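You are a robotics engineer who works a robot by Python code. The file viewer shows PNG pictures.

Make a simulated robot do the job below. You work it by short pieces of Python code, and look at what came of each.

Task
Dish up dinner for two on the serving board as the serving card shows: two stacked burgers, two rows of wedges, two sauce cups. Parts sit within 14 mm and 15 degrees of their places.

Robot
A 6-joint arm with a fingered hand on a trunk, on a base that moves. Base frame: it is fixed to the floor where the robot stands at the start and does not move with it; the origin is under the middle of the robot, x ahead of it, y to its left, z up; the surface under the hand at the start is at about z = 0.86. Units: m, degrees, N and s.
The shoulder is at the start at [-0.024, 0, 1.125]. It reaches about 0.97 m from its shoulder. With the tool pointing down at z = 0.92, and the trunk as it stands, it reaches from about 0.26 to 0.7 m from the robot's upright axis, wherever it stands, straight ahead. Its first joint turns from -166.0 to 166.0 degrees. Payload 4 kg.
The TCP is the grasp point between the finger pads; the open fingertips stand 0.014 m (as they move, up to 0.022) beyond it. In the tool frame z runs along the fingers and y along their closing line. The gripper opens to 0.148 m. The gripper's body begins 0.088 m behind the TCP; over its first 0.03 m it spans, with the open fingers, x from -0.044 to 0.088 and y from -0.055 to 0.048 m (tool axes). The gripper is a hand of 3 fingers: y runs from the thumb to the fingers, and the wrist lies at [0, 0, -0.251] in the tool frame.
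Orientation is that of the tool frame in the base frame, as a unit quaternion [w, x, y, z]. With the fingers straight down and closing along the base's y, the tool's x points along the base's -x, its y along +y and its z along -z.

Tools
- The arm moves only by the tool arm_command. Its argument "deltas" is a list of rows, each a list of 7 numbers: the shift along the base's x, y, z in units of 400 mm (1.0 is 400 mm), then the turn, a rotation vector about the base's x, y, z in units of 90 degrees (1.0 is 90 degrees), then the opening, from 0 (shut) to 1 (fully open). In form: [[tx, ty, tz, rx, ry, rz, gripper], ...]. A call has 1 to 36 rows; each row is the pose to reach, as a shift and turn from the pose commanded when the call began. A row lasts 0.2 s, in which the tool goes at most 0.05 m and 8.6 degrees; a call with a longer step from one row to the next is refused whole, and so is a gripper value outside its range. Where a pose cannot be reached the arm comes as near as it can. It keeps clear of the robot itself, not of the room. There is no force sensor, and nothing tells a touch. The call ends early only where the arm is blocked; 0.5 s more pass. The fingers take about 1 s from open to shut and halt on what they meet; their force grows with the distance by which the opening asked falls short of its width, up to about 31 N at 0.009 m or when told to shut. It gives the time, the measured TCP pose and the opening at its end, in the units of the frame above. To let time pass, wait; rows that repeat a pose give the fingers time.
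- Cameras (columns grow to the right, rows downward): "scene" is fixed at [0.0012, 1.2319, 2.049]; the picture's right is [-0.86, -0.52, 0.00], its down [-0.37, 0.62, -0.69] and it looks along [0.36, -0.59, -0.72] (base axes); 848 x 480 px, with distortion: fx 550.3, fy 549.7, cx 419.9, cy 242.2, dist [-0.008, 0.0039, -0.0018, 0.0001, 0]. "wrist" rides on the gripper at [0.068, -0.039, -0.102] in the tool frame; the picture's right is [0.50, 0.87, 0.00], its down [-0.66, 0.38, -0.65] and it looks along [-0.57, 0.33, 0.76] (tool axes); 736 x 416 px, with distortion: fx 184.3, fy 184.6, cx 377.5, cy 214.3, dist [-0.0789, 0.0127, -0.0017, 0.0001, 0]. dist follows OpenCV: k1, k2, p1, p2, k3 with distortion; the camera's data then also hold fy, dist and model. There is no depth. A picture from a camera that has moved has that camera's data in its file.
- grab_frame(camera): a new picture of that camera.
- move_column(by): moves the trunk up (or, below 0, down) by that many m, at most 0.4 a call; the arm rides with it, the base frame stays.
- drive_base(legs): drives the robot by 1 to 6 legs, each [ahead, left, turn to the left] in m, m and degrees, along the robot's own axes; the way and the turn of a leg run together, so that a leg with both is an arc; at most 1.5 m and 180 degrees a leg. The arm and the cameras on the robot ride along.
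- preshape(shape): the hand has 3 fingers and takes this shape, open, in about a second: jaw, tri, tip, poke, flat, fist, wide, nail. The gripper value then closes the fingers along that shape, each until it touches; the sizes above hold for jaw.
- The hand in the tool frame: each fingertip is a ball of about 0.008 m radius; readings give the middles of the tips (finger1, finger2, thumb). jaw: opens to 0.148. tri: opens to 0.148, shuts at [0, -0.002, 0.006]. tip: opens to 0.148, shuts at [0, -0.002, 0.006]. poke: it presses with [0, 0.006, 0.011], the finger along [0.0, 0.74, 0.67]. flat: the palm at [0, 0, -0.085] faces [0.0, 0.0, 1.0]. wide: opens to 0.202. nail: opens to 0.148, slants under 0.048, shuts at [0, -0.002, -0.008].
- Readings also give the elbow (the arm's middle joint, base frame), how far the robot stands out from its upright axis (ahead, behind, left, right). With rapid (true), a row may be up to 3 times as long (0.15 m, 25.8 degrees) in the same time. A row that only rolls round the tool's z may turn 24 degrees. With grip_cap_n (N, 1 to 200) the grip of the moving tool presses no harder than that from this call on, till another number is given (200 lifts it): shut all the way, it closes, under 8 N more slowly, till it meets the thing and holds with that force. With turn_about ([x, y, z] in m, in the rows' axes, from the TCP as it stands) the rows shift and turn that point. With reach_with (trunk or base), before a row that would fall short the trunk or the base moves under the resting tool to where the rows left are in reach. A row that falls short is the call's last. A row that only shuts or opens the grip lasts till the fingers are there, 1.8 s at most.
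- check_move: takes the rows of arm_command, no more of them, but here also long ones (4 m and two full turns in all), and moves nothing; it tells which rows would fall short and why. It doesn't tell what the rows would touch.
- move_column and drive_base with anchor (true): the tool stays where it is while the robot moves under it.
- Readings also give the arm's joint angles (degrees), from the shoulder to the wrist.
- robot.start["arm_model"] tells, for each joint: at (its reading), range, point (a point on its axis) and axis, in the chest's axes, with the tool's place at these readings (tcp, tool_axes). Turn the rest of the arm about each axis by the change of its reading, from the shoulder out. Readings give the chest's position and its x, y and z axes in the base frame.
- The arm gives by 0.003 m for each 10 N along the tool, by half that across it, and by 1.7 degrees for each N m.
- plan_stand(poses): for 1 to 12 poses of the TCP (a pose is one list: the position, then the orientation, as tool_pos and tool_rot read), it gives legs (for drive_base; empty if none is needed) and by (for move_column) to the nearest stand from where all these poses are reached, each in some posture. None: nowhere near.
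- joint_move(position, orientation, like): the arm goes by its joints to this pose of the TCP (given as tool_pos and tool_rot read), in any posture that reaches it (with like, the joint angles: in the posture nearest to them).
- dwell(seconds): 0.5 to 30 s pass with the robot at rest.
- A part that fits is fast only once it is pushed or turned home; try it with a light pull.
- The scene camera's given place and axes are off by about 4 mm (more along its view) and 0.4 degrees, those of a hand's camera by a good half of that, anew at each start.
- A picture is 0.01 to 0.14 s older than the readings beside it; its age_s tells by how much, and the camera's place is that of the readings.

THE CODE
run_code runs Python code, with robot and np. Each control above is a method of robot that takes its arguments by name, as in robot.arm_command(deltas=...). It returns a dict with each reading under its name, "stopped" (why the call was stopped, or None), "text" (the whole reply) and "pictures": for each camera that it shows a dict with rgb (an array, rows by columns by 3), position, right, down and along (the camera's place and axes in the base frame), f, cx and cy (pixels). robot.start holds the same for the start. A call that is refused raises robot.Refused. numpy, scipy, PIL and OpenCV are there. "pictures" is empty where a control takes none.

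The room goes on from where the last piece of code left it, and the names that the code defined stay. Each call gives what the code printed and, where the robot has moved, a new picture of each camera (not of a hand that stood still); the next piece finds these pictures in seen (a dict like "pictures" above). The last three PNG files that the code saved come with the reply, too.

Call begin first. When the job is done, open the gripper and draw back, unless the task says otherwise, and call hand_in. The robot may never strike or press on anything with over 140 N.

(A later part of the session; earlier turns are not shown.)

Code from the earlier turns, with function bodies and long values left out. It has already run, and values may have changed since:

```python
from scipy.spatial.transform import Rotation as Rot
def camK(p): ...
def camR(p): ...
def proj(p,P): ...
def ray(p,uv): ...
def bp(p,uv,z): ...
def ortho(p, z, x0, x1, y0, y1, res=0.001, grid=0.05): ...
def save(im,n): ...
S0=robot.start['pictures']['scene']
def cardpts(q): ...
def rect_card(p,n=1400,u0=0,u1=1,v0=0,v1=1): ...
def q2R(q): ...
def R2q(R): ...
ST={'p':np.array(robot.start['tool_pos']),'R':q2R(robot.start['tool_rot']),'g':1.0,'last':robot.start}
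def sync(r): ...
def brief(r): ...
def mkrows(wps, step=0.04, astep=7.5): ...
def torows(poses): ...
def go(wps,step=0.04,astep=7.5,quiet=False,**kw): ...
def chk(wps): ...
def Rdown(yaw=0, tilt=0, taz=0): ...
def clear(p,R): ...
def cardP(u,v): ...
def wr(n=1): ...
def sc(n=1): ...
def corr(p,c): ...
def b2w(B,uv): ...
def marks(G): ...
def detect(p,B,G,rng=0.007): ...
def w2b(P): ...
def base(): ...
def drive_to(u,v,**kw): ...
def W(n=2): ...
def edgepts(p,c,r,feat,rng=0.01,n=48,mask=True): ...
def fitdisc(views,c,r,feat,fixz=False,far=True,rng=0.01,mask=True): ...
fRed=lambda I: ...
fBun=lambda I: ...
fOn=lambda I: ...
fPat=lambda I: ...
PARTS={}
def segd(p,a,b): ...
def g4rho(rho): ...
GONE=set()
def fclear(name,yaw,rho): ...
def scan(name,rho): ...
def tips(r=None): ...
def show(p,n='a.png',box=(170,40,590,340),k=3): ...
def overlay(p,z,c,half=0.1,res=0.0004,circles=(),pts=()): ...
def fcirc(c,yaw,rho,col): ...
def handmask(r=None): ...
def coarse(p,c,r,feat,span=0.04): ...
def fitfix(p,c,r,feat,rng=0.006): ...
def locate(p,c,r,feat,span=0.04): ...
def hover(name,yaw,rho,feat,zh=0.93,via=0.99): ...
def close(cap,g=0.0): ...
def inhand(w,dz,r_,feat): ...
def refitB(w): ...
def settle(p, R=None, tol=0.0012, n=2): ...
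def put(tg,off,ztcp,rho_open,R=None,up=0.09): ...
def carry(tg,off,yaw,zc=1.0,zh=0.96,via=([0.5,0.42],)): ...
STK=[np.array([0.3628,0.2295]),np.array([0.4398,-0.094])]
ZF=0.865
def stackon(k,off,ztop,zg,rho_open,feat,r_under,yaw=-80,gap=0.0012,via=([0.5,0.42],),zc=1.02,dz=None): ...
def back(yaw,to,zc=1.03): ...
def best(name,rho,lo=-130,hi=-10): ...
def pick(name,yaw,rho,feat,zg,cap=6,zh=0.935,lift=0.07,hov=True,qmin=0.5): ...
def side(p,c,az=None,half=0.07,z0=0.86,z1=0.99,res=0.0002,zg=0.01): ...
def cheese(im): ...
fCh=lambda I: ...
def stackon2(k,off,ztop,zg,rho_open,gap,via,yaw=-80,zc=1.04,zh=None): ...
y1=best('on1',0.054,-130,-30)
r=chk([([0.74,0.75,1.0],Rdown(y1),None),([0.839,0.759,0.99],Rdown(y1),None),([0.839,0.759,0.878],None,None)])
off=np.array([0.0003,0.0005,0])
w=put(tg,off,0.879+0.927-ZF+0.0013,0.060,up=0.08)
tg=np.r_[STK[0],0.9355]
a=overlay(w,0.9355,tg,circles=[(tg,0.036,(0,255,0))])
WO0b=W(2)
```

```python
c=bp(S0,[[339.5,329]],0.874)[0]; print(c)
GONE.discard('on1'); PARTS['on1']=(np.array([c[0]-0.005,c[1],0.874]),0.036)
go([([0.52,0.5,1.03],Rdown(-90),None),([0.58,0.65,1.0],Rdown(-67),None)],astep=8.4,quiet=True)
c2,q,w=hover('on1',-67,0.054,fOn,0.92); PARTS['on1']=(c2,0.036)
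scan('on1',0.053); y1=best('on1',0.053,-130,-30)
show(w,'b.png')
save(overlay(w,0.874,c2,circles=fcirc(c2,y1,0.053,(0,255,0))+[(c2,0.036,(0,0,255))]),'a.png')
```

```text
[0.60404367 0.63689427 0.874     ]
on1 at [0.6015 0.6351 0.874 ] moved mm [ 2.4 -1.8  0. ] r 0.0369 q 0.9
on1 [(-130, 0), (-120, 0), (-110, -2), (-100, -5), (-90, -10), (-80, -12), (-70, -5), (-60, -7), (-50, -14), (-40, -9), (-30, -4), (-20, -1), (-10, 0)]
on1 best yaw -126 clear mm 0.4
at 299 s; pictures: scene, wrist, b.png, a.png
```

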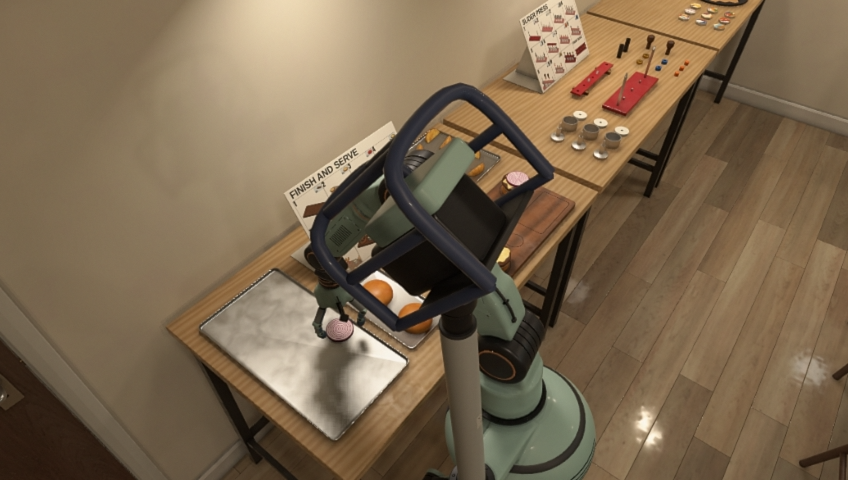

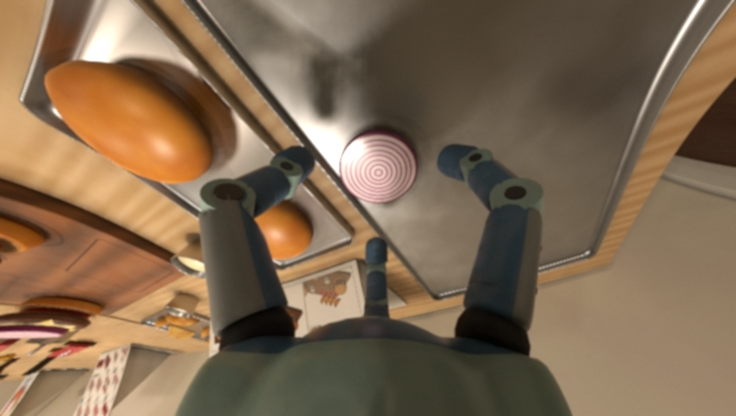

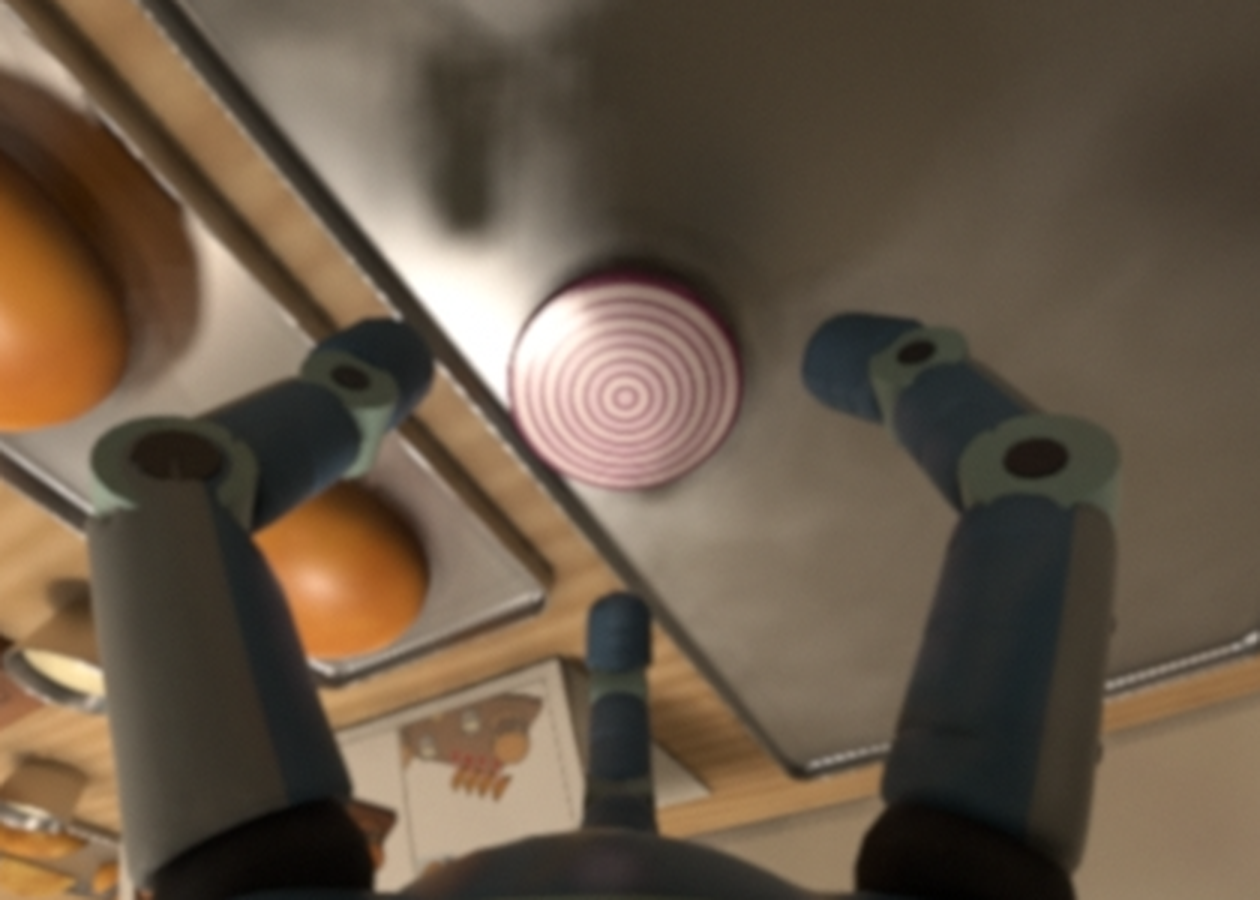

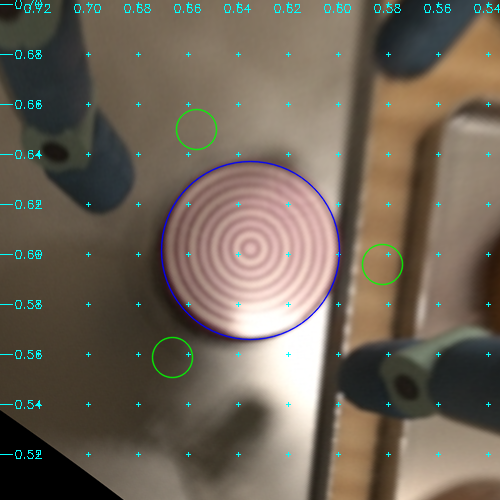

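```python
yw=-66.5; nrm=np.array([np.cos(np.radians(83.5)),np.sin(np.radians(83.5)),0])
p=c2+nrm*0.007
go([([p[0],p[1],0.905],Rdown(yw),g4rho(0.054),0.01)],quiet=True); settle([p[0],p[1],0.9],n=1)
p=ST['p'].copy(); p[2]=0.8795
r=go([(p+[0,0,0.006],None,None,0.006),(p,None,None,0.003)]); print(tips().round(4))
w=W(2); show(w,'b.png')
```

```text
t 301.9 pos [0.6016, 0.6414, 0.8821] rot [0.0, 0.548, 0.837, 0.0] w 0.0924 j [-9.7, 25.8, 0.0, 118.4, -2.7, 28.4, -18.2] stopped None
   err mm [-0.7 -0.6  2.6] deg 0.07
[[0.6079 0.695  0.877 ]
 [0.6449 0.6097 0.8756]
 [0.5525 0.6199 0.8754]]
at 302 s; pictures: scene, wrist, b.png
```

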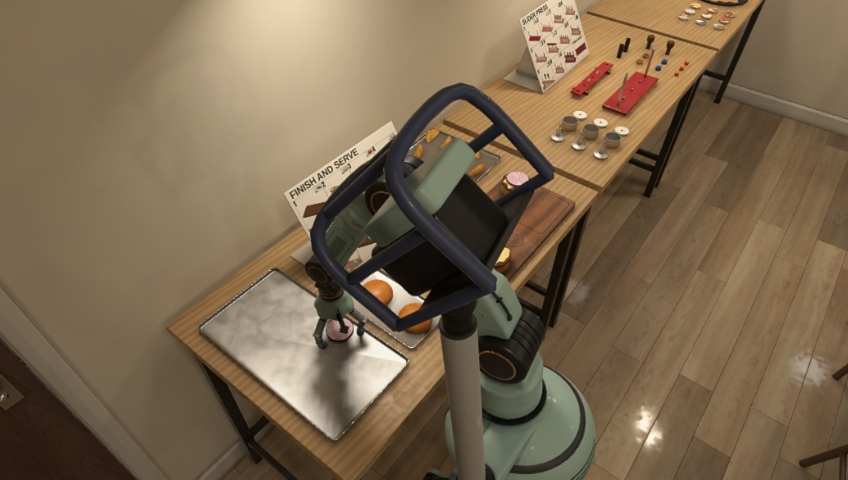

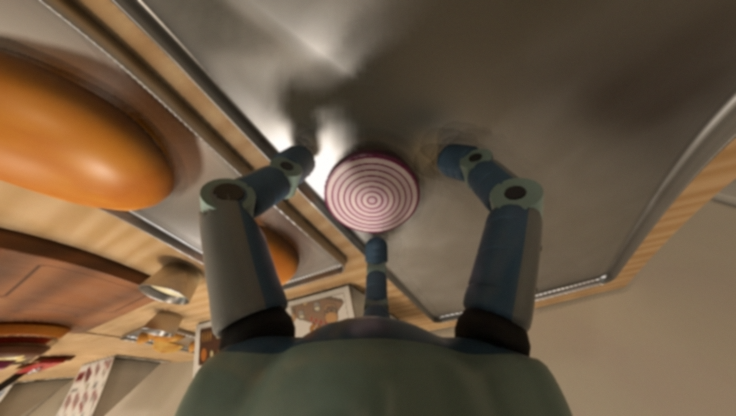

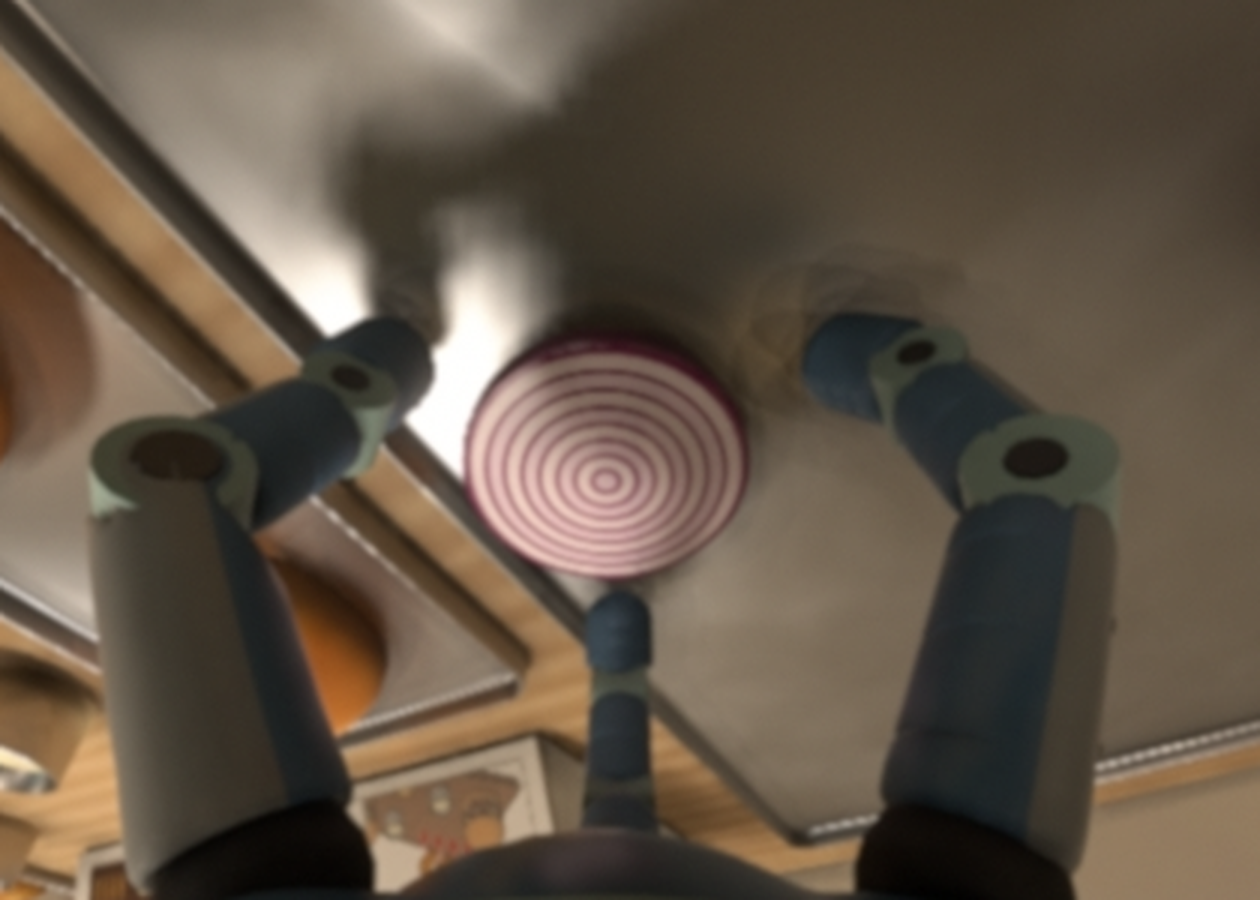

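```python
go([(p+nrm*0.004,None,g4rho(0.046),0.002)],quiet=True); r=go([(None,None,None)]); print(tips().round(4))
r=go([(p+nrm*0.045,None,None,0.004)]); print(tips().round(4))
w=W(2); show(w,'b.png'); print(locate(w,np.r_[ST['p'][:2],0.874],0.036,fOn))
```

```text
t 303.3 pos [0.6021, 0.6463, 0.8824] rot [0.0, 0.548, 0.837, 0.0] w 0.076 j [-10.3, 25.8, 0.0, 118.2, -2.9, 28.5, -17.5] stopped None
   err mm [-0.6  0.3  2.9] deg 0.07
[[0.6074 0.6908 0.8761]
 [0.6384 0.6195 0.8767]
 [0.5599 0.6273 0.8768]]
t 305.8 pos [0.6079, 0.6861, 0.8805] rot [0.001, 0.548, 0.837, 0.0] w 0.0763 j [-15.6, 27.0, 0.0, 116.3, -4.3, 29.5, -11.1] stopped None
   err mm [ 0.5 -0.6  1. ] deg 0.14
[[0.6129 0.7321 0.8737]
 [0.6442 0.6593 0.8749]
 [0.5657 0.6671 0.8749]]
(array([0.60556295, 0.67523085, 0.874     ]), np.float64(0.0361886059779126), 0.7323943661971831)
at 306 s; pictures: scene, wrist, b.png
```

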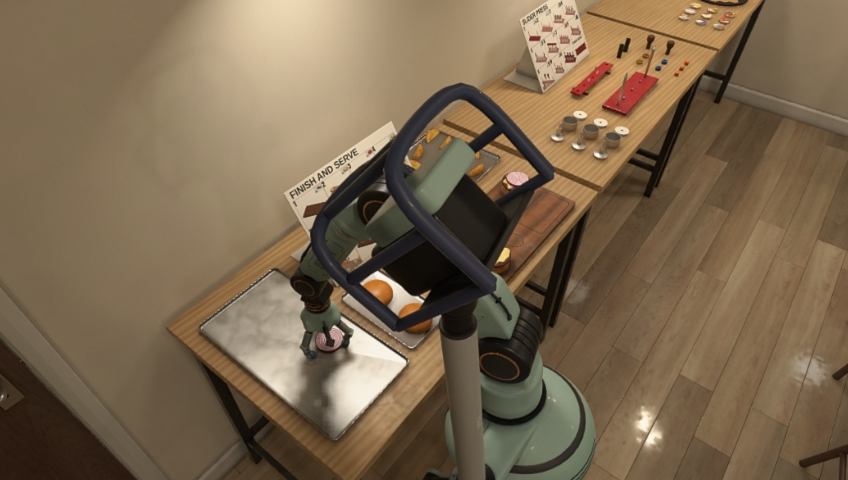

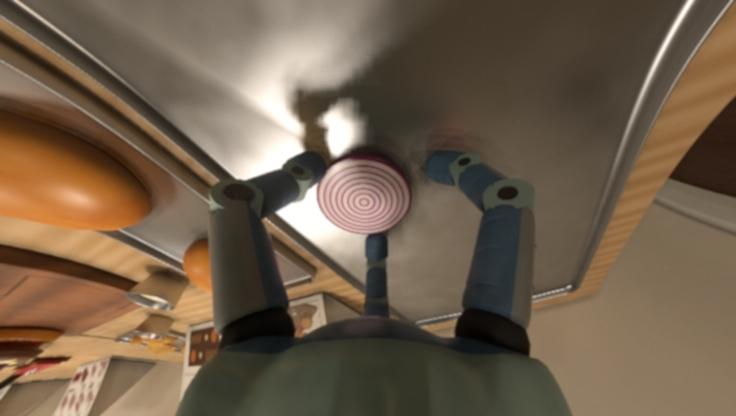

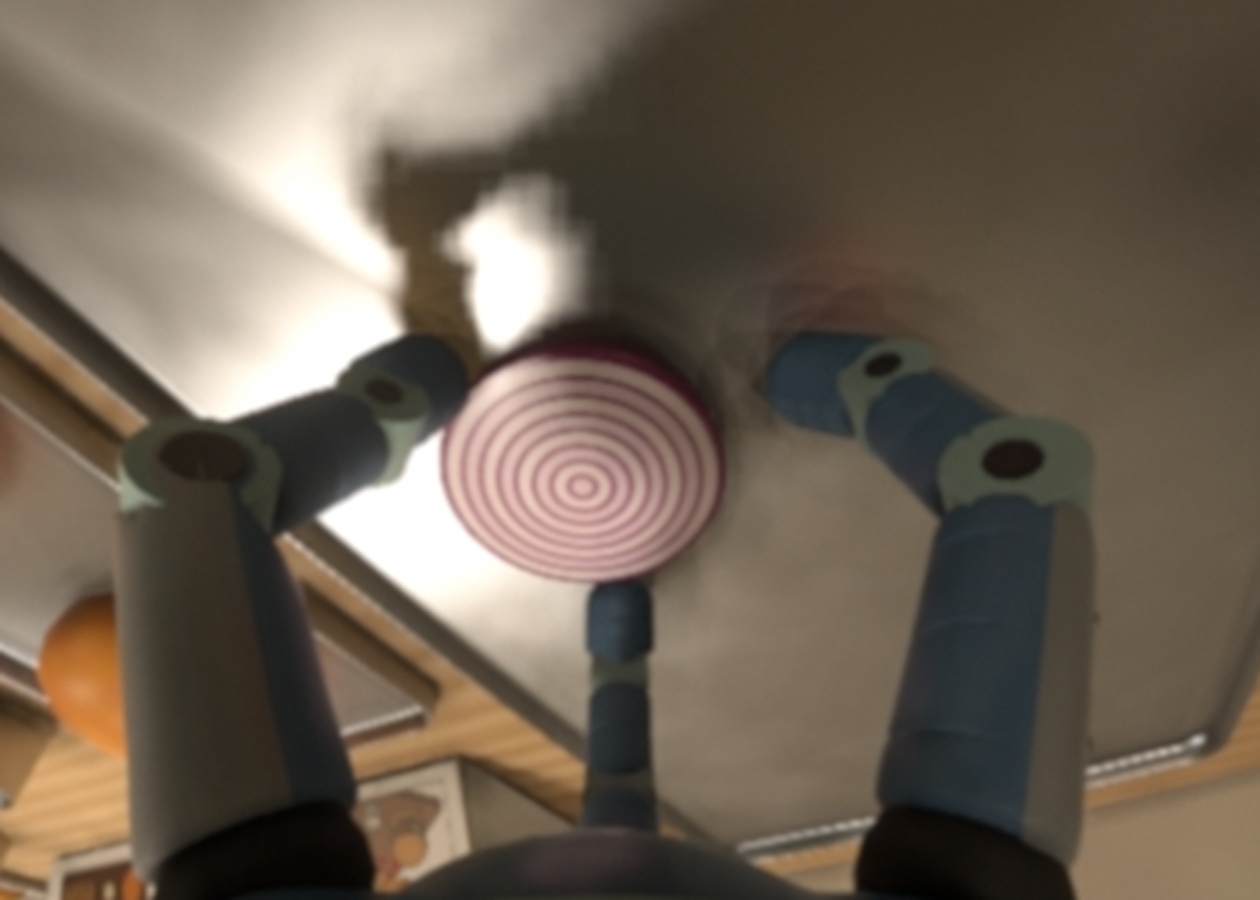

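```python
c=np.array([0.6056,0.6755,0.874])
go([([c[0],c[1],0.8805],None,g4rho(0.052),0.004)],quiet=True)
for z in (0.8785,0.877):
    r=go([([c[0],c[1],z],None,None)]); print(tips().round(4))
r=close(7); zg=r['tool_pos'][2]; p=ST['p'].copy()
r=go([(p+[0,0,0.02],None,None,0.005)]); print(r['fingertips']); wa=W(1)
r=robot.dwell(seconds=4); print(r['grip_width'],r['fingertips']); wb=W(1)
show(wa,'a.png',(290,120,470,260),6); show(wb,'b.png',(290,120,470,260),6)
off=inhand(wb,0.874-0.8785,0.036,fOn)
```

```text
t 307.2 pos [0.6057, 0.6766, 0.8797] rot [0.0, 0.548, 0.837, 0.0] w 0.0871 j [-14.2, 26.7, 0.0, 117.0, -3.9, 29.0, -12.8] stopped None
   err mm [0.1 1.1 1.2] deg 0.07
[[0.6115 0.728  0.8735]
 [0.6471 0.6461 0.8734]
 [0.558  0.6554 0.8737]]
t 307.6 pos [0.605, 0.6776, 0.8798] rot [0.0, 0.548, 0.837, 0.001] w 0.0871 j [-14.2, 26.8, 0.0, 117.0, -3.9, 28.8, -12.8] stopped None
   err mm [-0.6  2.1  2.8] deg 0.14
[[0.6108 0.729  0.8737]
 [0.6464 0.6471 0.8735]
 [0.5573 0.6564 0.8737]]
closed t 309.7 w 0.0652 rho [0.041  0.0417 0.0391] tipz [0.0067 0.0053 0.0061] pos [0.605, 0.6776, 0.8801]
t 310.8 pos [0.6054, 0.6747, 0.8993] rot [0.0, 0.548, 0.837, 0.001] w 0.0652 j [-14.1, 24.2, 0.0, 117.0, -3.6, 31.4, -13.2] stopped None
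   err mm [-0.2 -0.8  2.3] deg 0.14
[[0.0349, 0.0215, 0.0067], [-0.0362, 0.0201, 0.0057], [0.0006, -0.0391, 0.0061]]
0.0651 [[0.0355, 0.0198, 0.006], [-0.0356, 0.0202, 0.0065], [-0.0004, -0.0398, 0.0058]]
in hand [ 0.0014 -0.0013  0.0045] r 0.0355 q 0.84 tips centre [-0.0003  0.0014] rho 0.0405
at 315 s; pictures: scene, wrist, a.png, b.png
```

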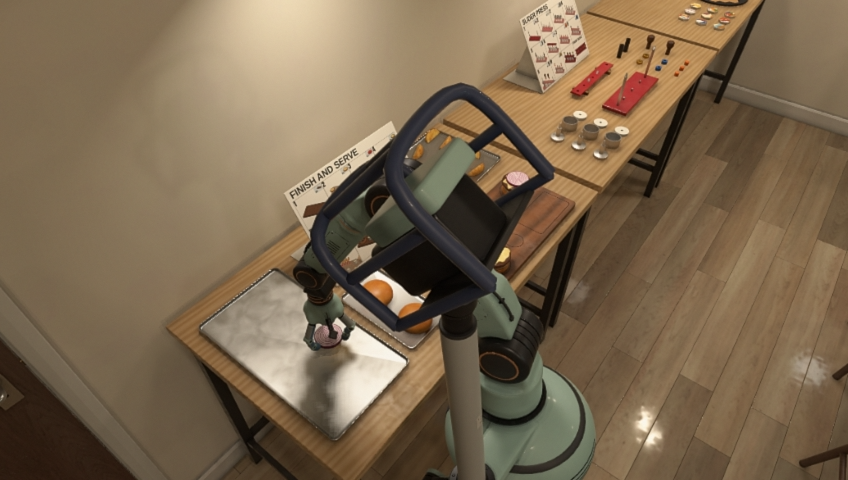

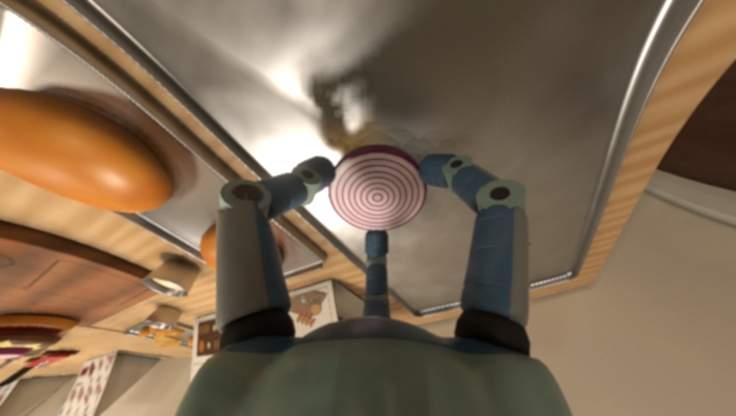

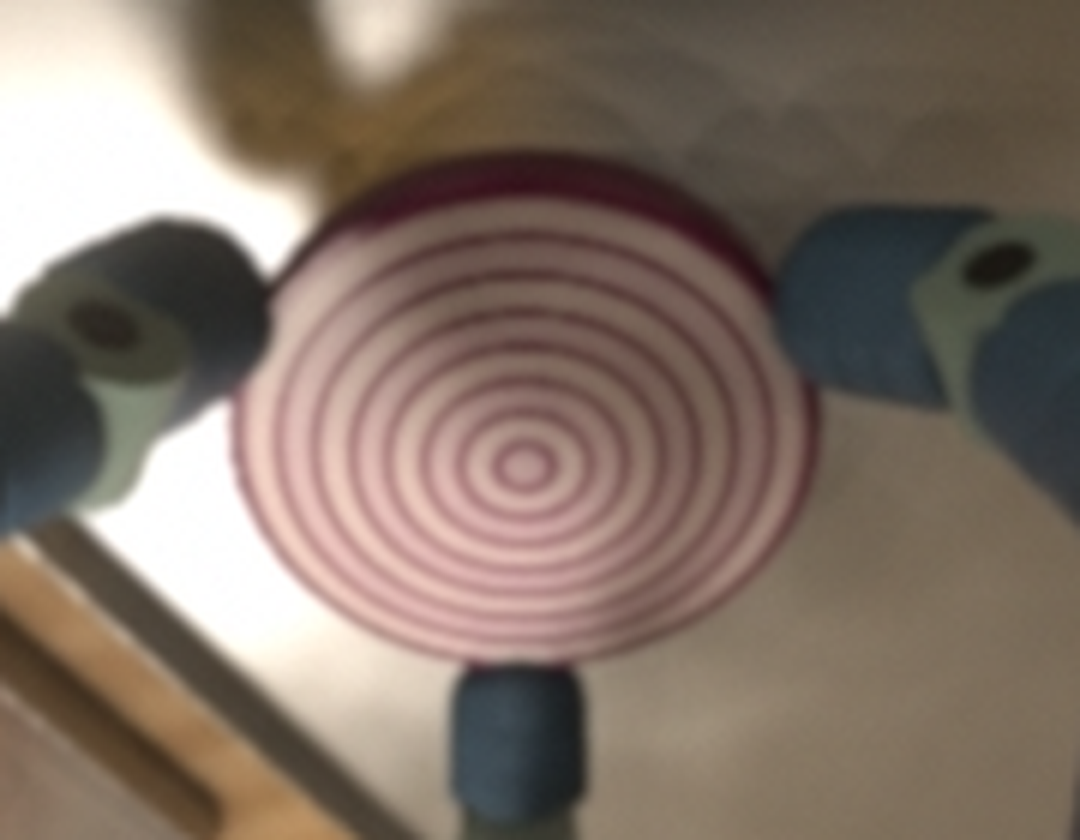

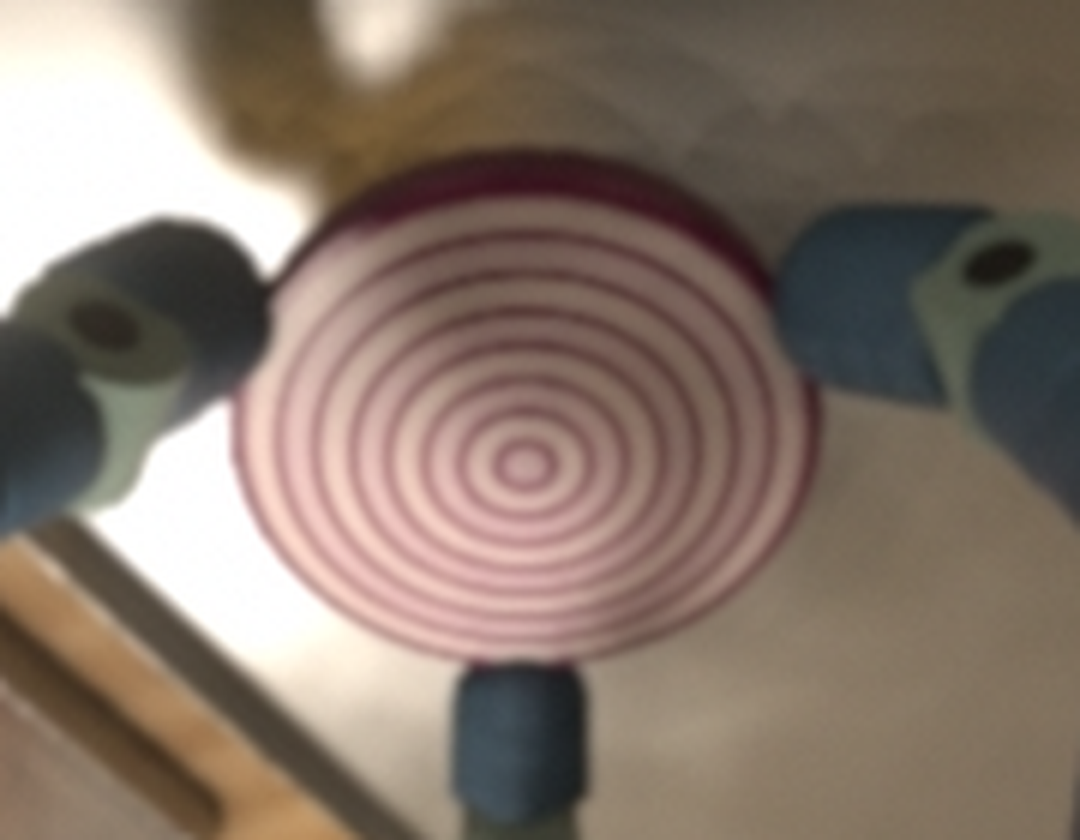

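```python
def slowcarry(pts,R,step=0.018):
    w0=ST['last']['grip_width']; P=[ST['p'].copy()]+[np.array(p,float) for p in pts]
    L=np.r_[0,np.cumsum([np.linalg.norm(b-a) for a,b in zip(P,P[1:])])]
    R0=ST['R']; rv=(R*R0.inv()).as_rotvec()
    n=max(int(np.ceil(L[-1]/step*1.25)),int(np.ceil(np.degrees(np.linalg.norm(rv))/6.5*1.25)),4)
    v=np.minimum(1,np.minimum(np.arange(1,n+1),np.arange(n,0,-1))/max(1,min(5,n*0.2))); s=np.cumsum(v)/v.sum()
    Q=np.stack([np.interp(s*L[-1],L,[p[i] for p in P]) for i in range(3)],1)
    r=go([(q,Rot.from_rotvec(rv*t)*R0,None) for q,t in zip(Q,s)],step=0.049,astep=8.5,quiet=True)
    print('carried',r['tool_pos'],'w',w0,'->',r['grip_width'],'j',r['joint angles'])
    if abs(r['grip_width']-w0)>0.005: raise RuntimeError('grip changed')
    return r
off=np.array([0.0003,0.0005,0]); tg=np.r_[STK[0],0.927]; Rp=Rdown(-80); p=tg-Rp.apply(off)
slowcarry([[0.595,0.665,0.945],[0.56,0.6,0.96],[0.47,0.42,0.965],[p[0],p[1],0.972]],Rp)
w=put(tg,off,0.879+0.927-ZF+0.0013,0.060,up=0.08); WO0=w
tg=np.r_[STK[0],0.9355]; print(locate(w,tg,0.036,lambda I:(I[...,2]-I[...,1])/(I.sum(2)+20)*300))
a=overlay(w,0.9355,tg,circles=[(tg,0.036,(0,255,0))])
go([([0.46,0.33,1.03],Rdown(-130),None)],astep=8.4,quiet=True); WO0b=W(2)
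save(np.hstack([a,overlay(WO0b,0.9355,tg,circles=[(tg,0.036,(0,255,0))])]),'a.png')
```

```text
carried [0.3617, 0.2285, 0.9725] w 0.0652 -> 0.0651 j [58.6, 18.4, 0.0, 115.9, 9.7, 42.1, -82.2]
down [0.3619, 0.2287, 0.944] want [0.3624 0.2291 0.9423] w 0.0651 tipz [0.0045 0.0065 0.0058]
open 0.1018 [[0.0523, 0.0303, 0.0058], [-0.0518, 0.0301, 0.0061], [0.0005, -0.0605, 0.0056]]
(array([0.36218399, 0.22675797, 0.9355    ]), np.float64(0.03588810520797233), 0.7945205479452054)
at 331 s; pictures: scene, wrist, a.png
```

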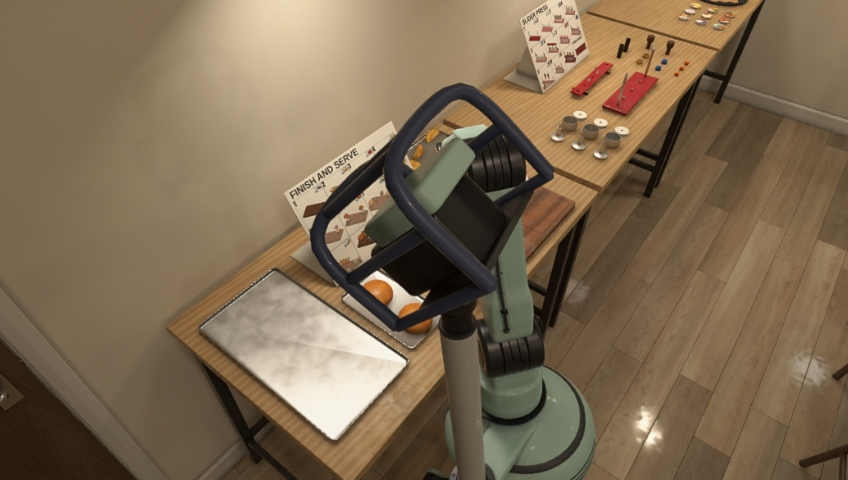

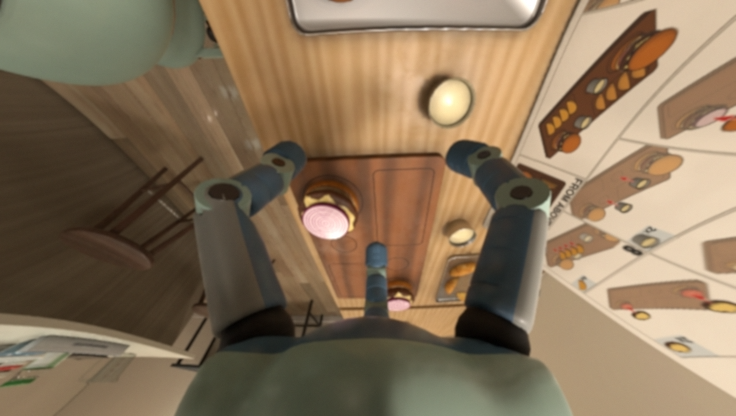

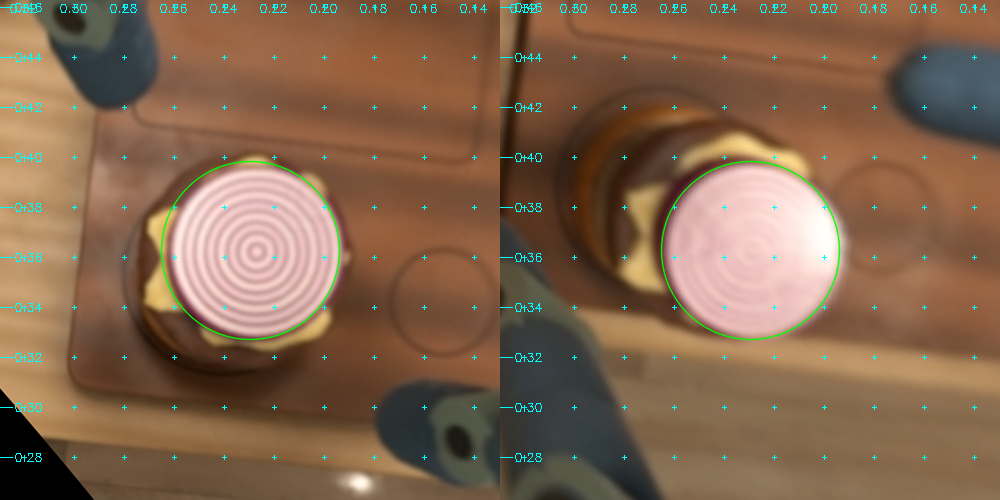

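```python
go([([0.52,0.58,1.05],Rdown(-70),1)],astep=8.4,quiet=True)
drive_to(-0.26,-0.35)
TT=[]
for x in [([0.50,0.5,1.0],Rdown(-37),1),([0.54,0.48,0.98],Rdown(-127),1),([0.5,0.47,0.98],Rdown(-215),1),([0.5,0.45,0.98],Rdown(-127),1),([0.5,0.5,0.98],Rdown(45),1)]:
    go([x],astep=8.4,quiet=True); TT.append(W(2))
ims=[ortho(v,0.875,0.37,0.69,0.3,0.62,0.0007,0.02) for v in TT]
save(np.vstack([np.hstack(ims[:3]),np.hstack(ims[3:]+[ims[0]*0])]),'a.png')
```

```text
leg [-0.076 -0.261  0.   ] base [0.0889, 0.3692, -7.0] uv [[-0.262 -0.346]] stopped None tool [0.4127, 0.3277, 1.0511] w 0.1472 t 335.7
at 350 s; pictures: scene, wrist, a.png
```

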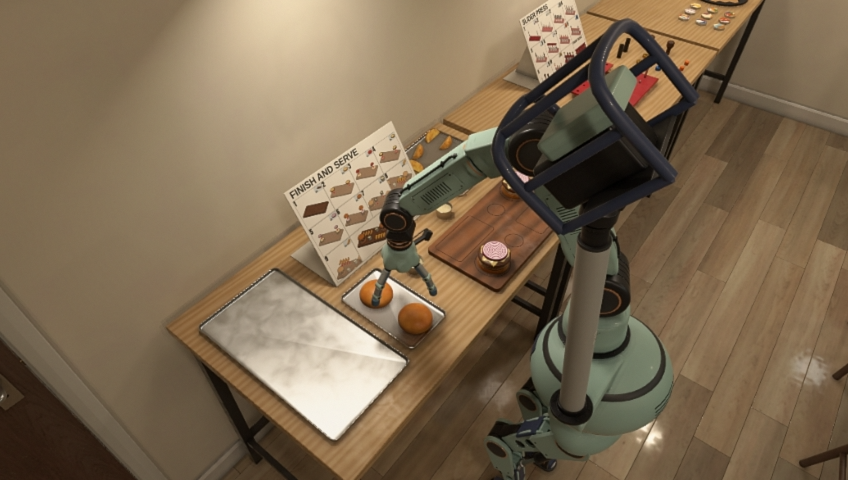

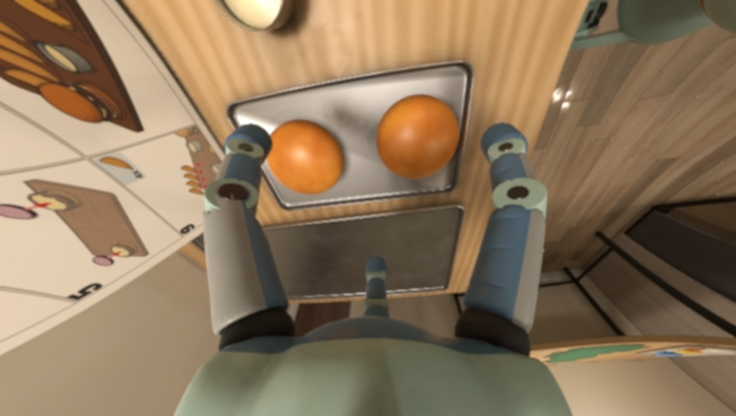

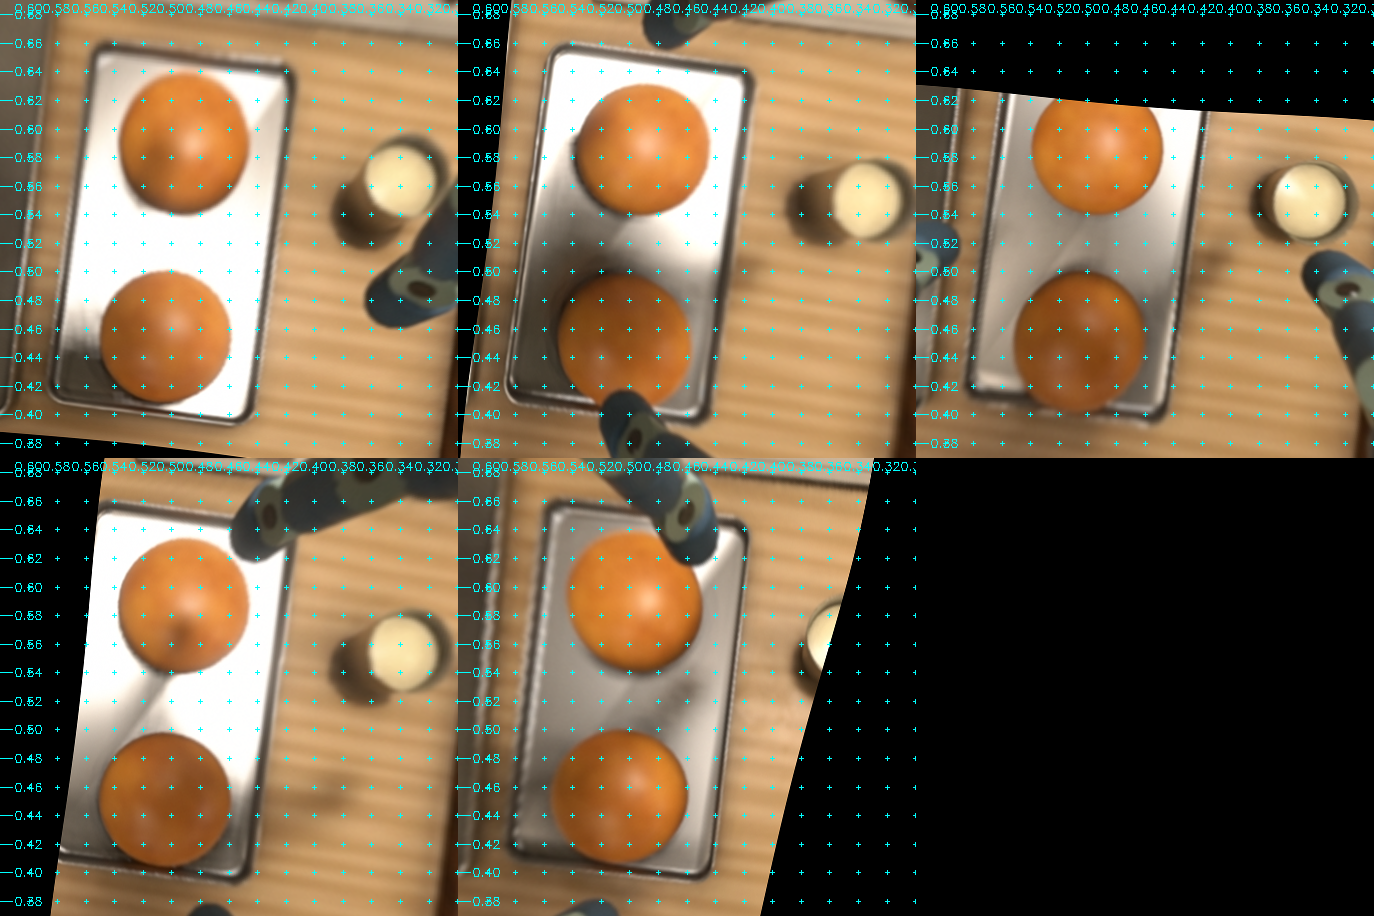

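```python
TRAY2=np.array([[0.413,0.581],[0.399,0.447],[0.640,0.419],[0.655,0.555]])
fTop=lambda I:(I[...,0]-I[...,2])/(I.sum(2)+20)*300
for n,c in (('top1',[0.453,0.505,0.876]),('top2',[0.585,0.492,0.876])):
    o=fitdisc(TT,c,0.0455,fTop,fixz=True,far=False,rng=0.006); print(n,o); PARTS[n]=(np.array(c),0.0455)
yt2=best('top2',0.060,-110,-80); yt1=best('top1',0.060,-60,-20)
go([([0.54,0.49,1.0],Rdown(-40),None)],astep=8.4,quiet=True)
c2,q,w=hover('top2',yt2,0.060,fTop,0.945)
c=PARTS['top2'][0]
save(overlay(w,0.872,c,circles=fcirc(c,yt2,0.060,(0,255,0))+[(c,0.0455,(0,0,255))]),'a.png')
```

```text
top1 (array([0.4535149 , 0.50539362, 0.876     ]), np.float64(0.04577077054747954), np.float64(0.9636344048843462), 221)
top2 (array([0.58584358, 0.49283169, 0.876     ]), np.float64(0.0453499475013815), np.float64(0.746131784002197), 192)
top2 best yaw -92 clear mm 2.1
top1 best yaw -40 clear mm -0.3
top2 at [0.5877 0.4904 0.876 ] moved mm [ 2.7 -1.6  0. ] r 0.0453 q 0.67
at 356 s; pictures: scene, wrist, a.png
```

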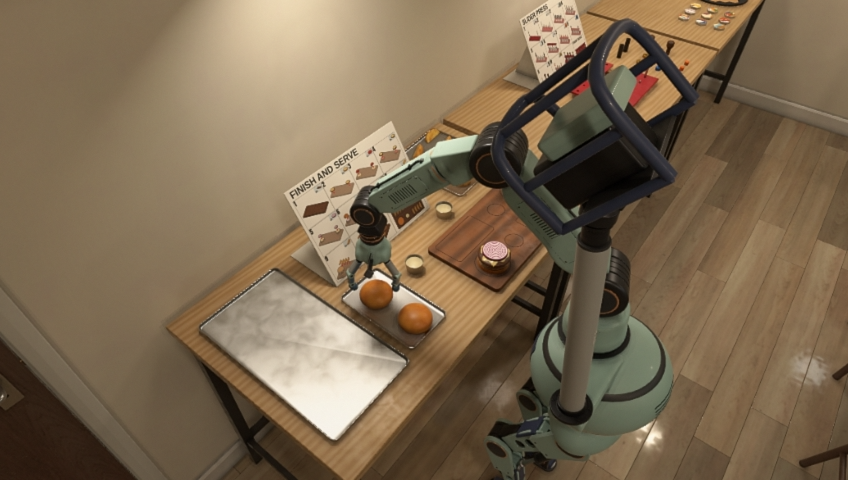

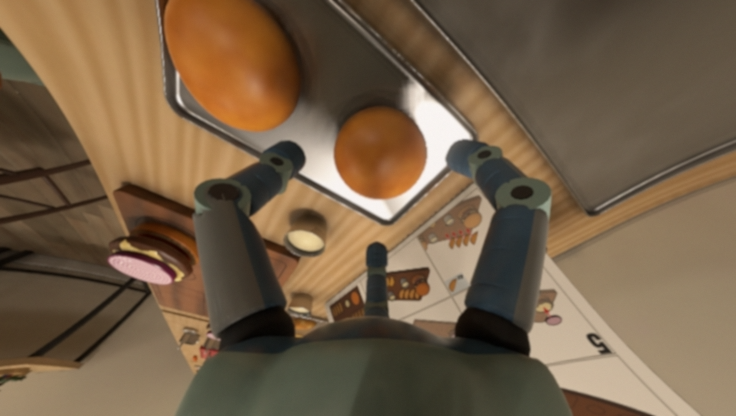

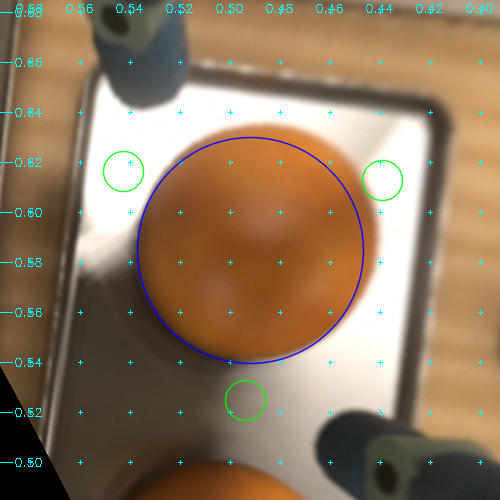

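```python
def picktop(c,zg=0.8795,cap=7):
    go([([c[0],c[1],0.915],None,None,0.012)],quiet=True); settle([c[0],c[1],0.91],n=1)
    p=ST['p'].copy(); p[2]=zg
    r=go([(p+[0,0,0.006],None,None,0.007),(p,None,None,0.003)]); print(tips().round(4))
    r=close(cap); z=r['tool_pos'][2]
    r=go([(p+[0,0,0.025],None,None,0.005)]); print(r['fingertips']); wa=W(1)
    r=robot.dwell(seconds=1.5); print(r['grip_width'],r['fingertips']); ST['last']=r; wb=W(1); show(wb,'b.png')
    ft=np.array(r['fingertips'])[:,:2]
    cc=np.linalg.solve(2*(ft[1:]-ft[0]),(ft[1:]**2).sum(1)-(ft[0]**2).sum()); print('centre',cc.round(4),np.linalg.norm(ft[0]-cc).round(4))
    return z,np.r_[cc,0]
zg,off=picktop([0.585,0.4925]); GONE.add('top2')
```

```text
t 359.6 pos [0.5847, 0.4922, 0.8795] rot [-0.001, 0.719, 0.695, -0.003] w 0.1039 j [-20.4, 36.8, 0.0, 95.8, -4.3, 40.6, 18.6] stopped None
   err mm [-0.7 -0.5  0. ] deg 0.37
[[0.6159 0.5428 0.8726]
 [0.6127 0.4391 0.8737]
 [0.5249 0.4946 0.8741]]
closed t 361.7 w 0.0854 rho [0.0482 0.0497 0.0515] tipz [0.0058 0.0062 0.0058] pos [0.5848, 0.4923, 0.8799]
t 363.0 pos [0.5841, 0.4928, 0.9036] rot [-0.001, 0.719, 0.695, -0.003] w 0.0854 j [-20.6, 34.3, 0.0, 95.5, -4.1, 43.3, 18.4] stopped None
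   err mm [-1.3  0.1 -0.9] deg 0.37
[[0.0414, 0.0247, 0.0058], [-0.0432, 0.0238, 0.006], [0.0, -0.0515, 0.0058]]
0.0854 [[0.0414, 0.0247, 0.0058], [-0.0432, 0.0238, 0.006], [0.0, -0.0515, 0.0058]]
centre [-0.0006 -0.0018] 0.0497
at 365 s; pictures: scene, wrist, b.png
```

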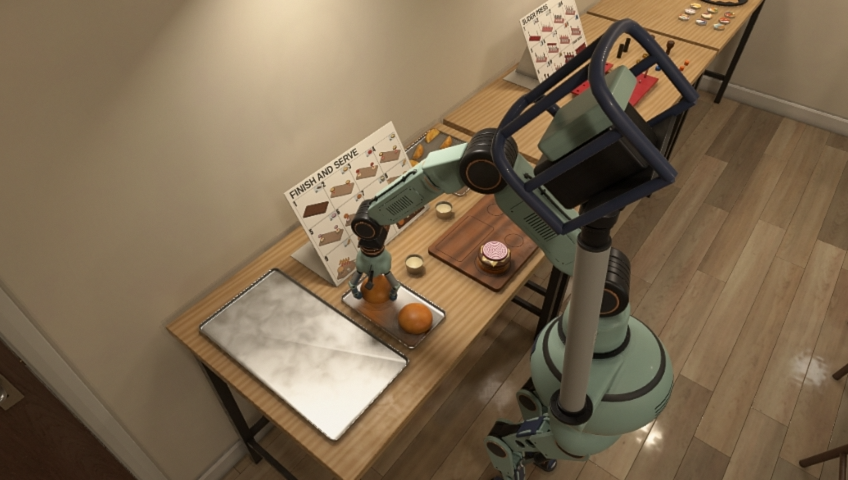

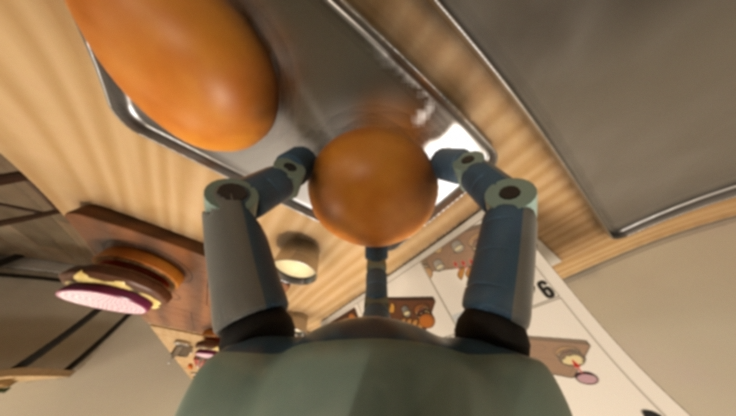

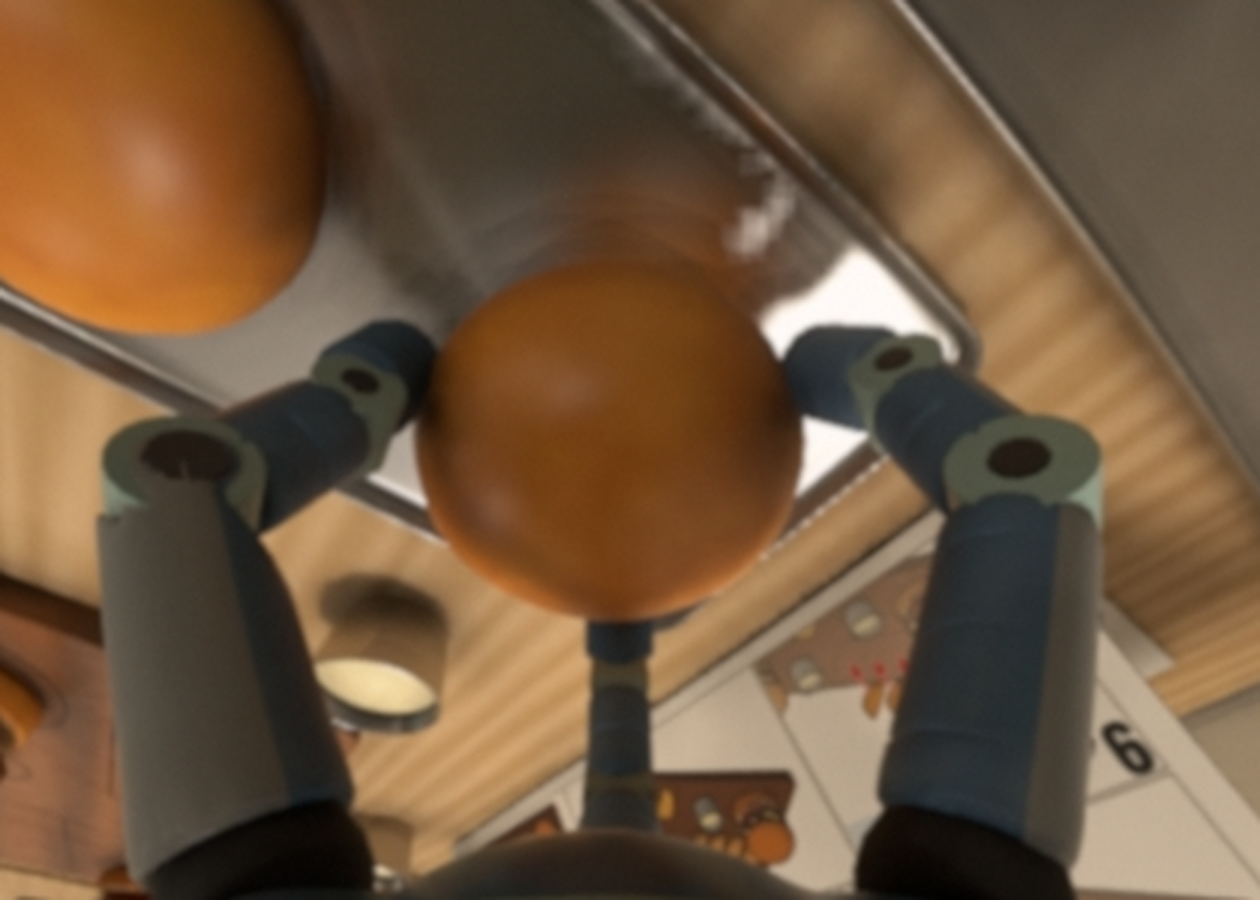

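```python
tg=np.r_[STK[1]+[-0.0005,0.0005],0.936]; Rp=Rdown(-80); p=tg-Rp.apply(off)
slowcarry([[0.58,0.485,0.955],[0.54,0.40,0.975],[0.5,0.15,0.985],[p[0],p[1],0.99]],Rp,0.022)
w=W(1); refitB(w)
w=put(tg,off,zg+0.936-ZF+0.0003,0.067,up=0.085)
tg=np.r_[STK[1],0.946]
save(overlay(w,0.946,tg,circles=[(tg,0.0455,(0,255,0))]),'a.png')
```

```text
carried [0.4393, -0.0928, 0.9892] w 0.0854 -> 0.0845 j [44.8, 36.2, 0.0, 78.2, 5.7, 60.0, -64.3]
board shift mm [-1.2 -2.1] deg -0.08 n 58 res 0.14
down [0.4397, -0.0929, 0.9525] want [ 0.441  -0.0926  0.9512] w 0.0845 tipz [0.0058 0.006  0.0058]
open 0.1166 [[0.0574, 0.0331, 0.0063], [-0.0575, 0.0329, 0.0061], [-0.0004, -0.0673, 0.0064]]
at 379 s; pictures: scene, wrist, a.png
```

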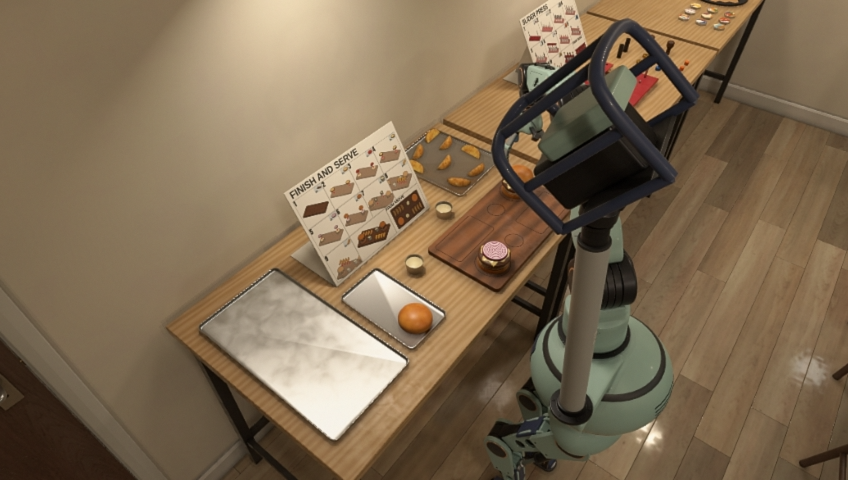

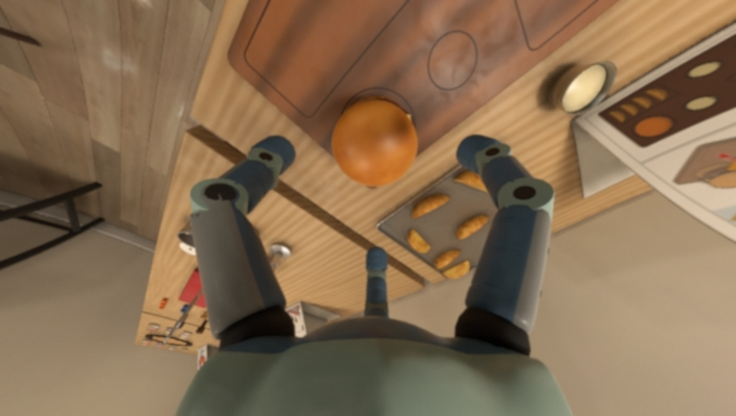

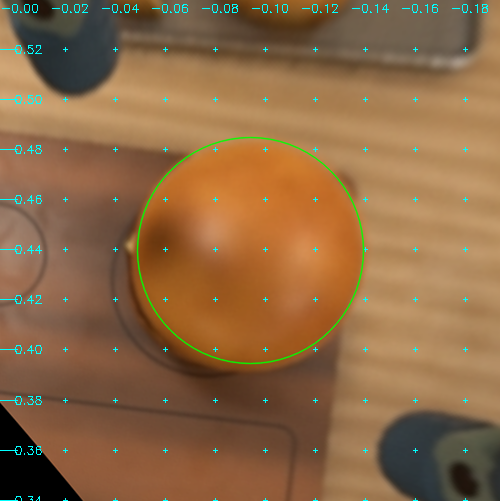

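```python
go([([0.48,0.2,1.04],Rdown(-60),None),([0.46,0.48,1.02],Rdown(-39),None)],step=0.048,quiet=True)
c2,q,w=hover('top1',-39,0.060,fTop,0.945)
c=np.array([0.456,0.5055,0.876])
save(overlay(w,0.872,c,circles=fcirc(c,-39,0.059,(0,255,0))+[(PARTS['top1'][0],0.0455,(0,0,255))]),'a.png')
```

```text
top1 at [0.4545 0.5051 0.876 ] moved mm [1.5 0.1 0. ] r 0.0455 q 0.66
at 383 s; pictures: scene, wrist, a.png
```

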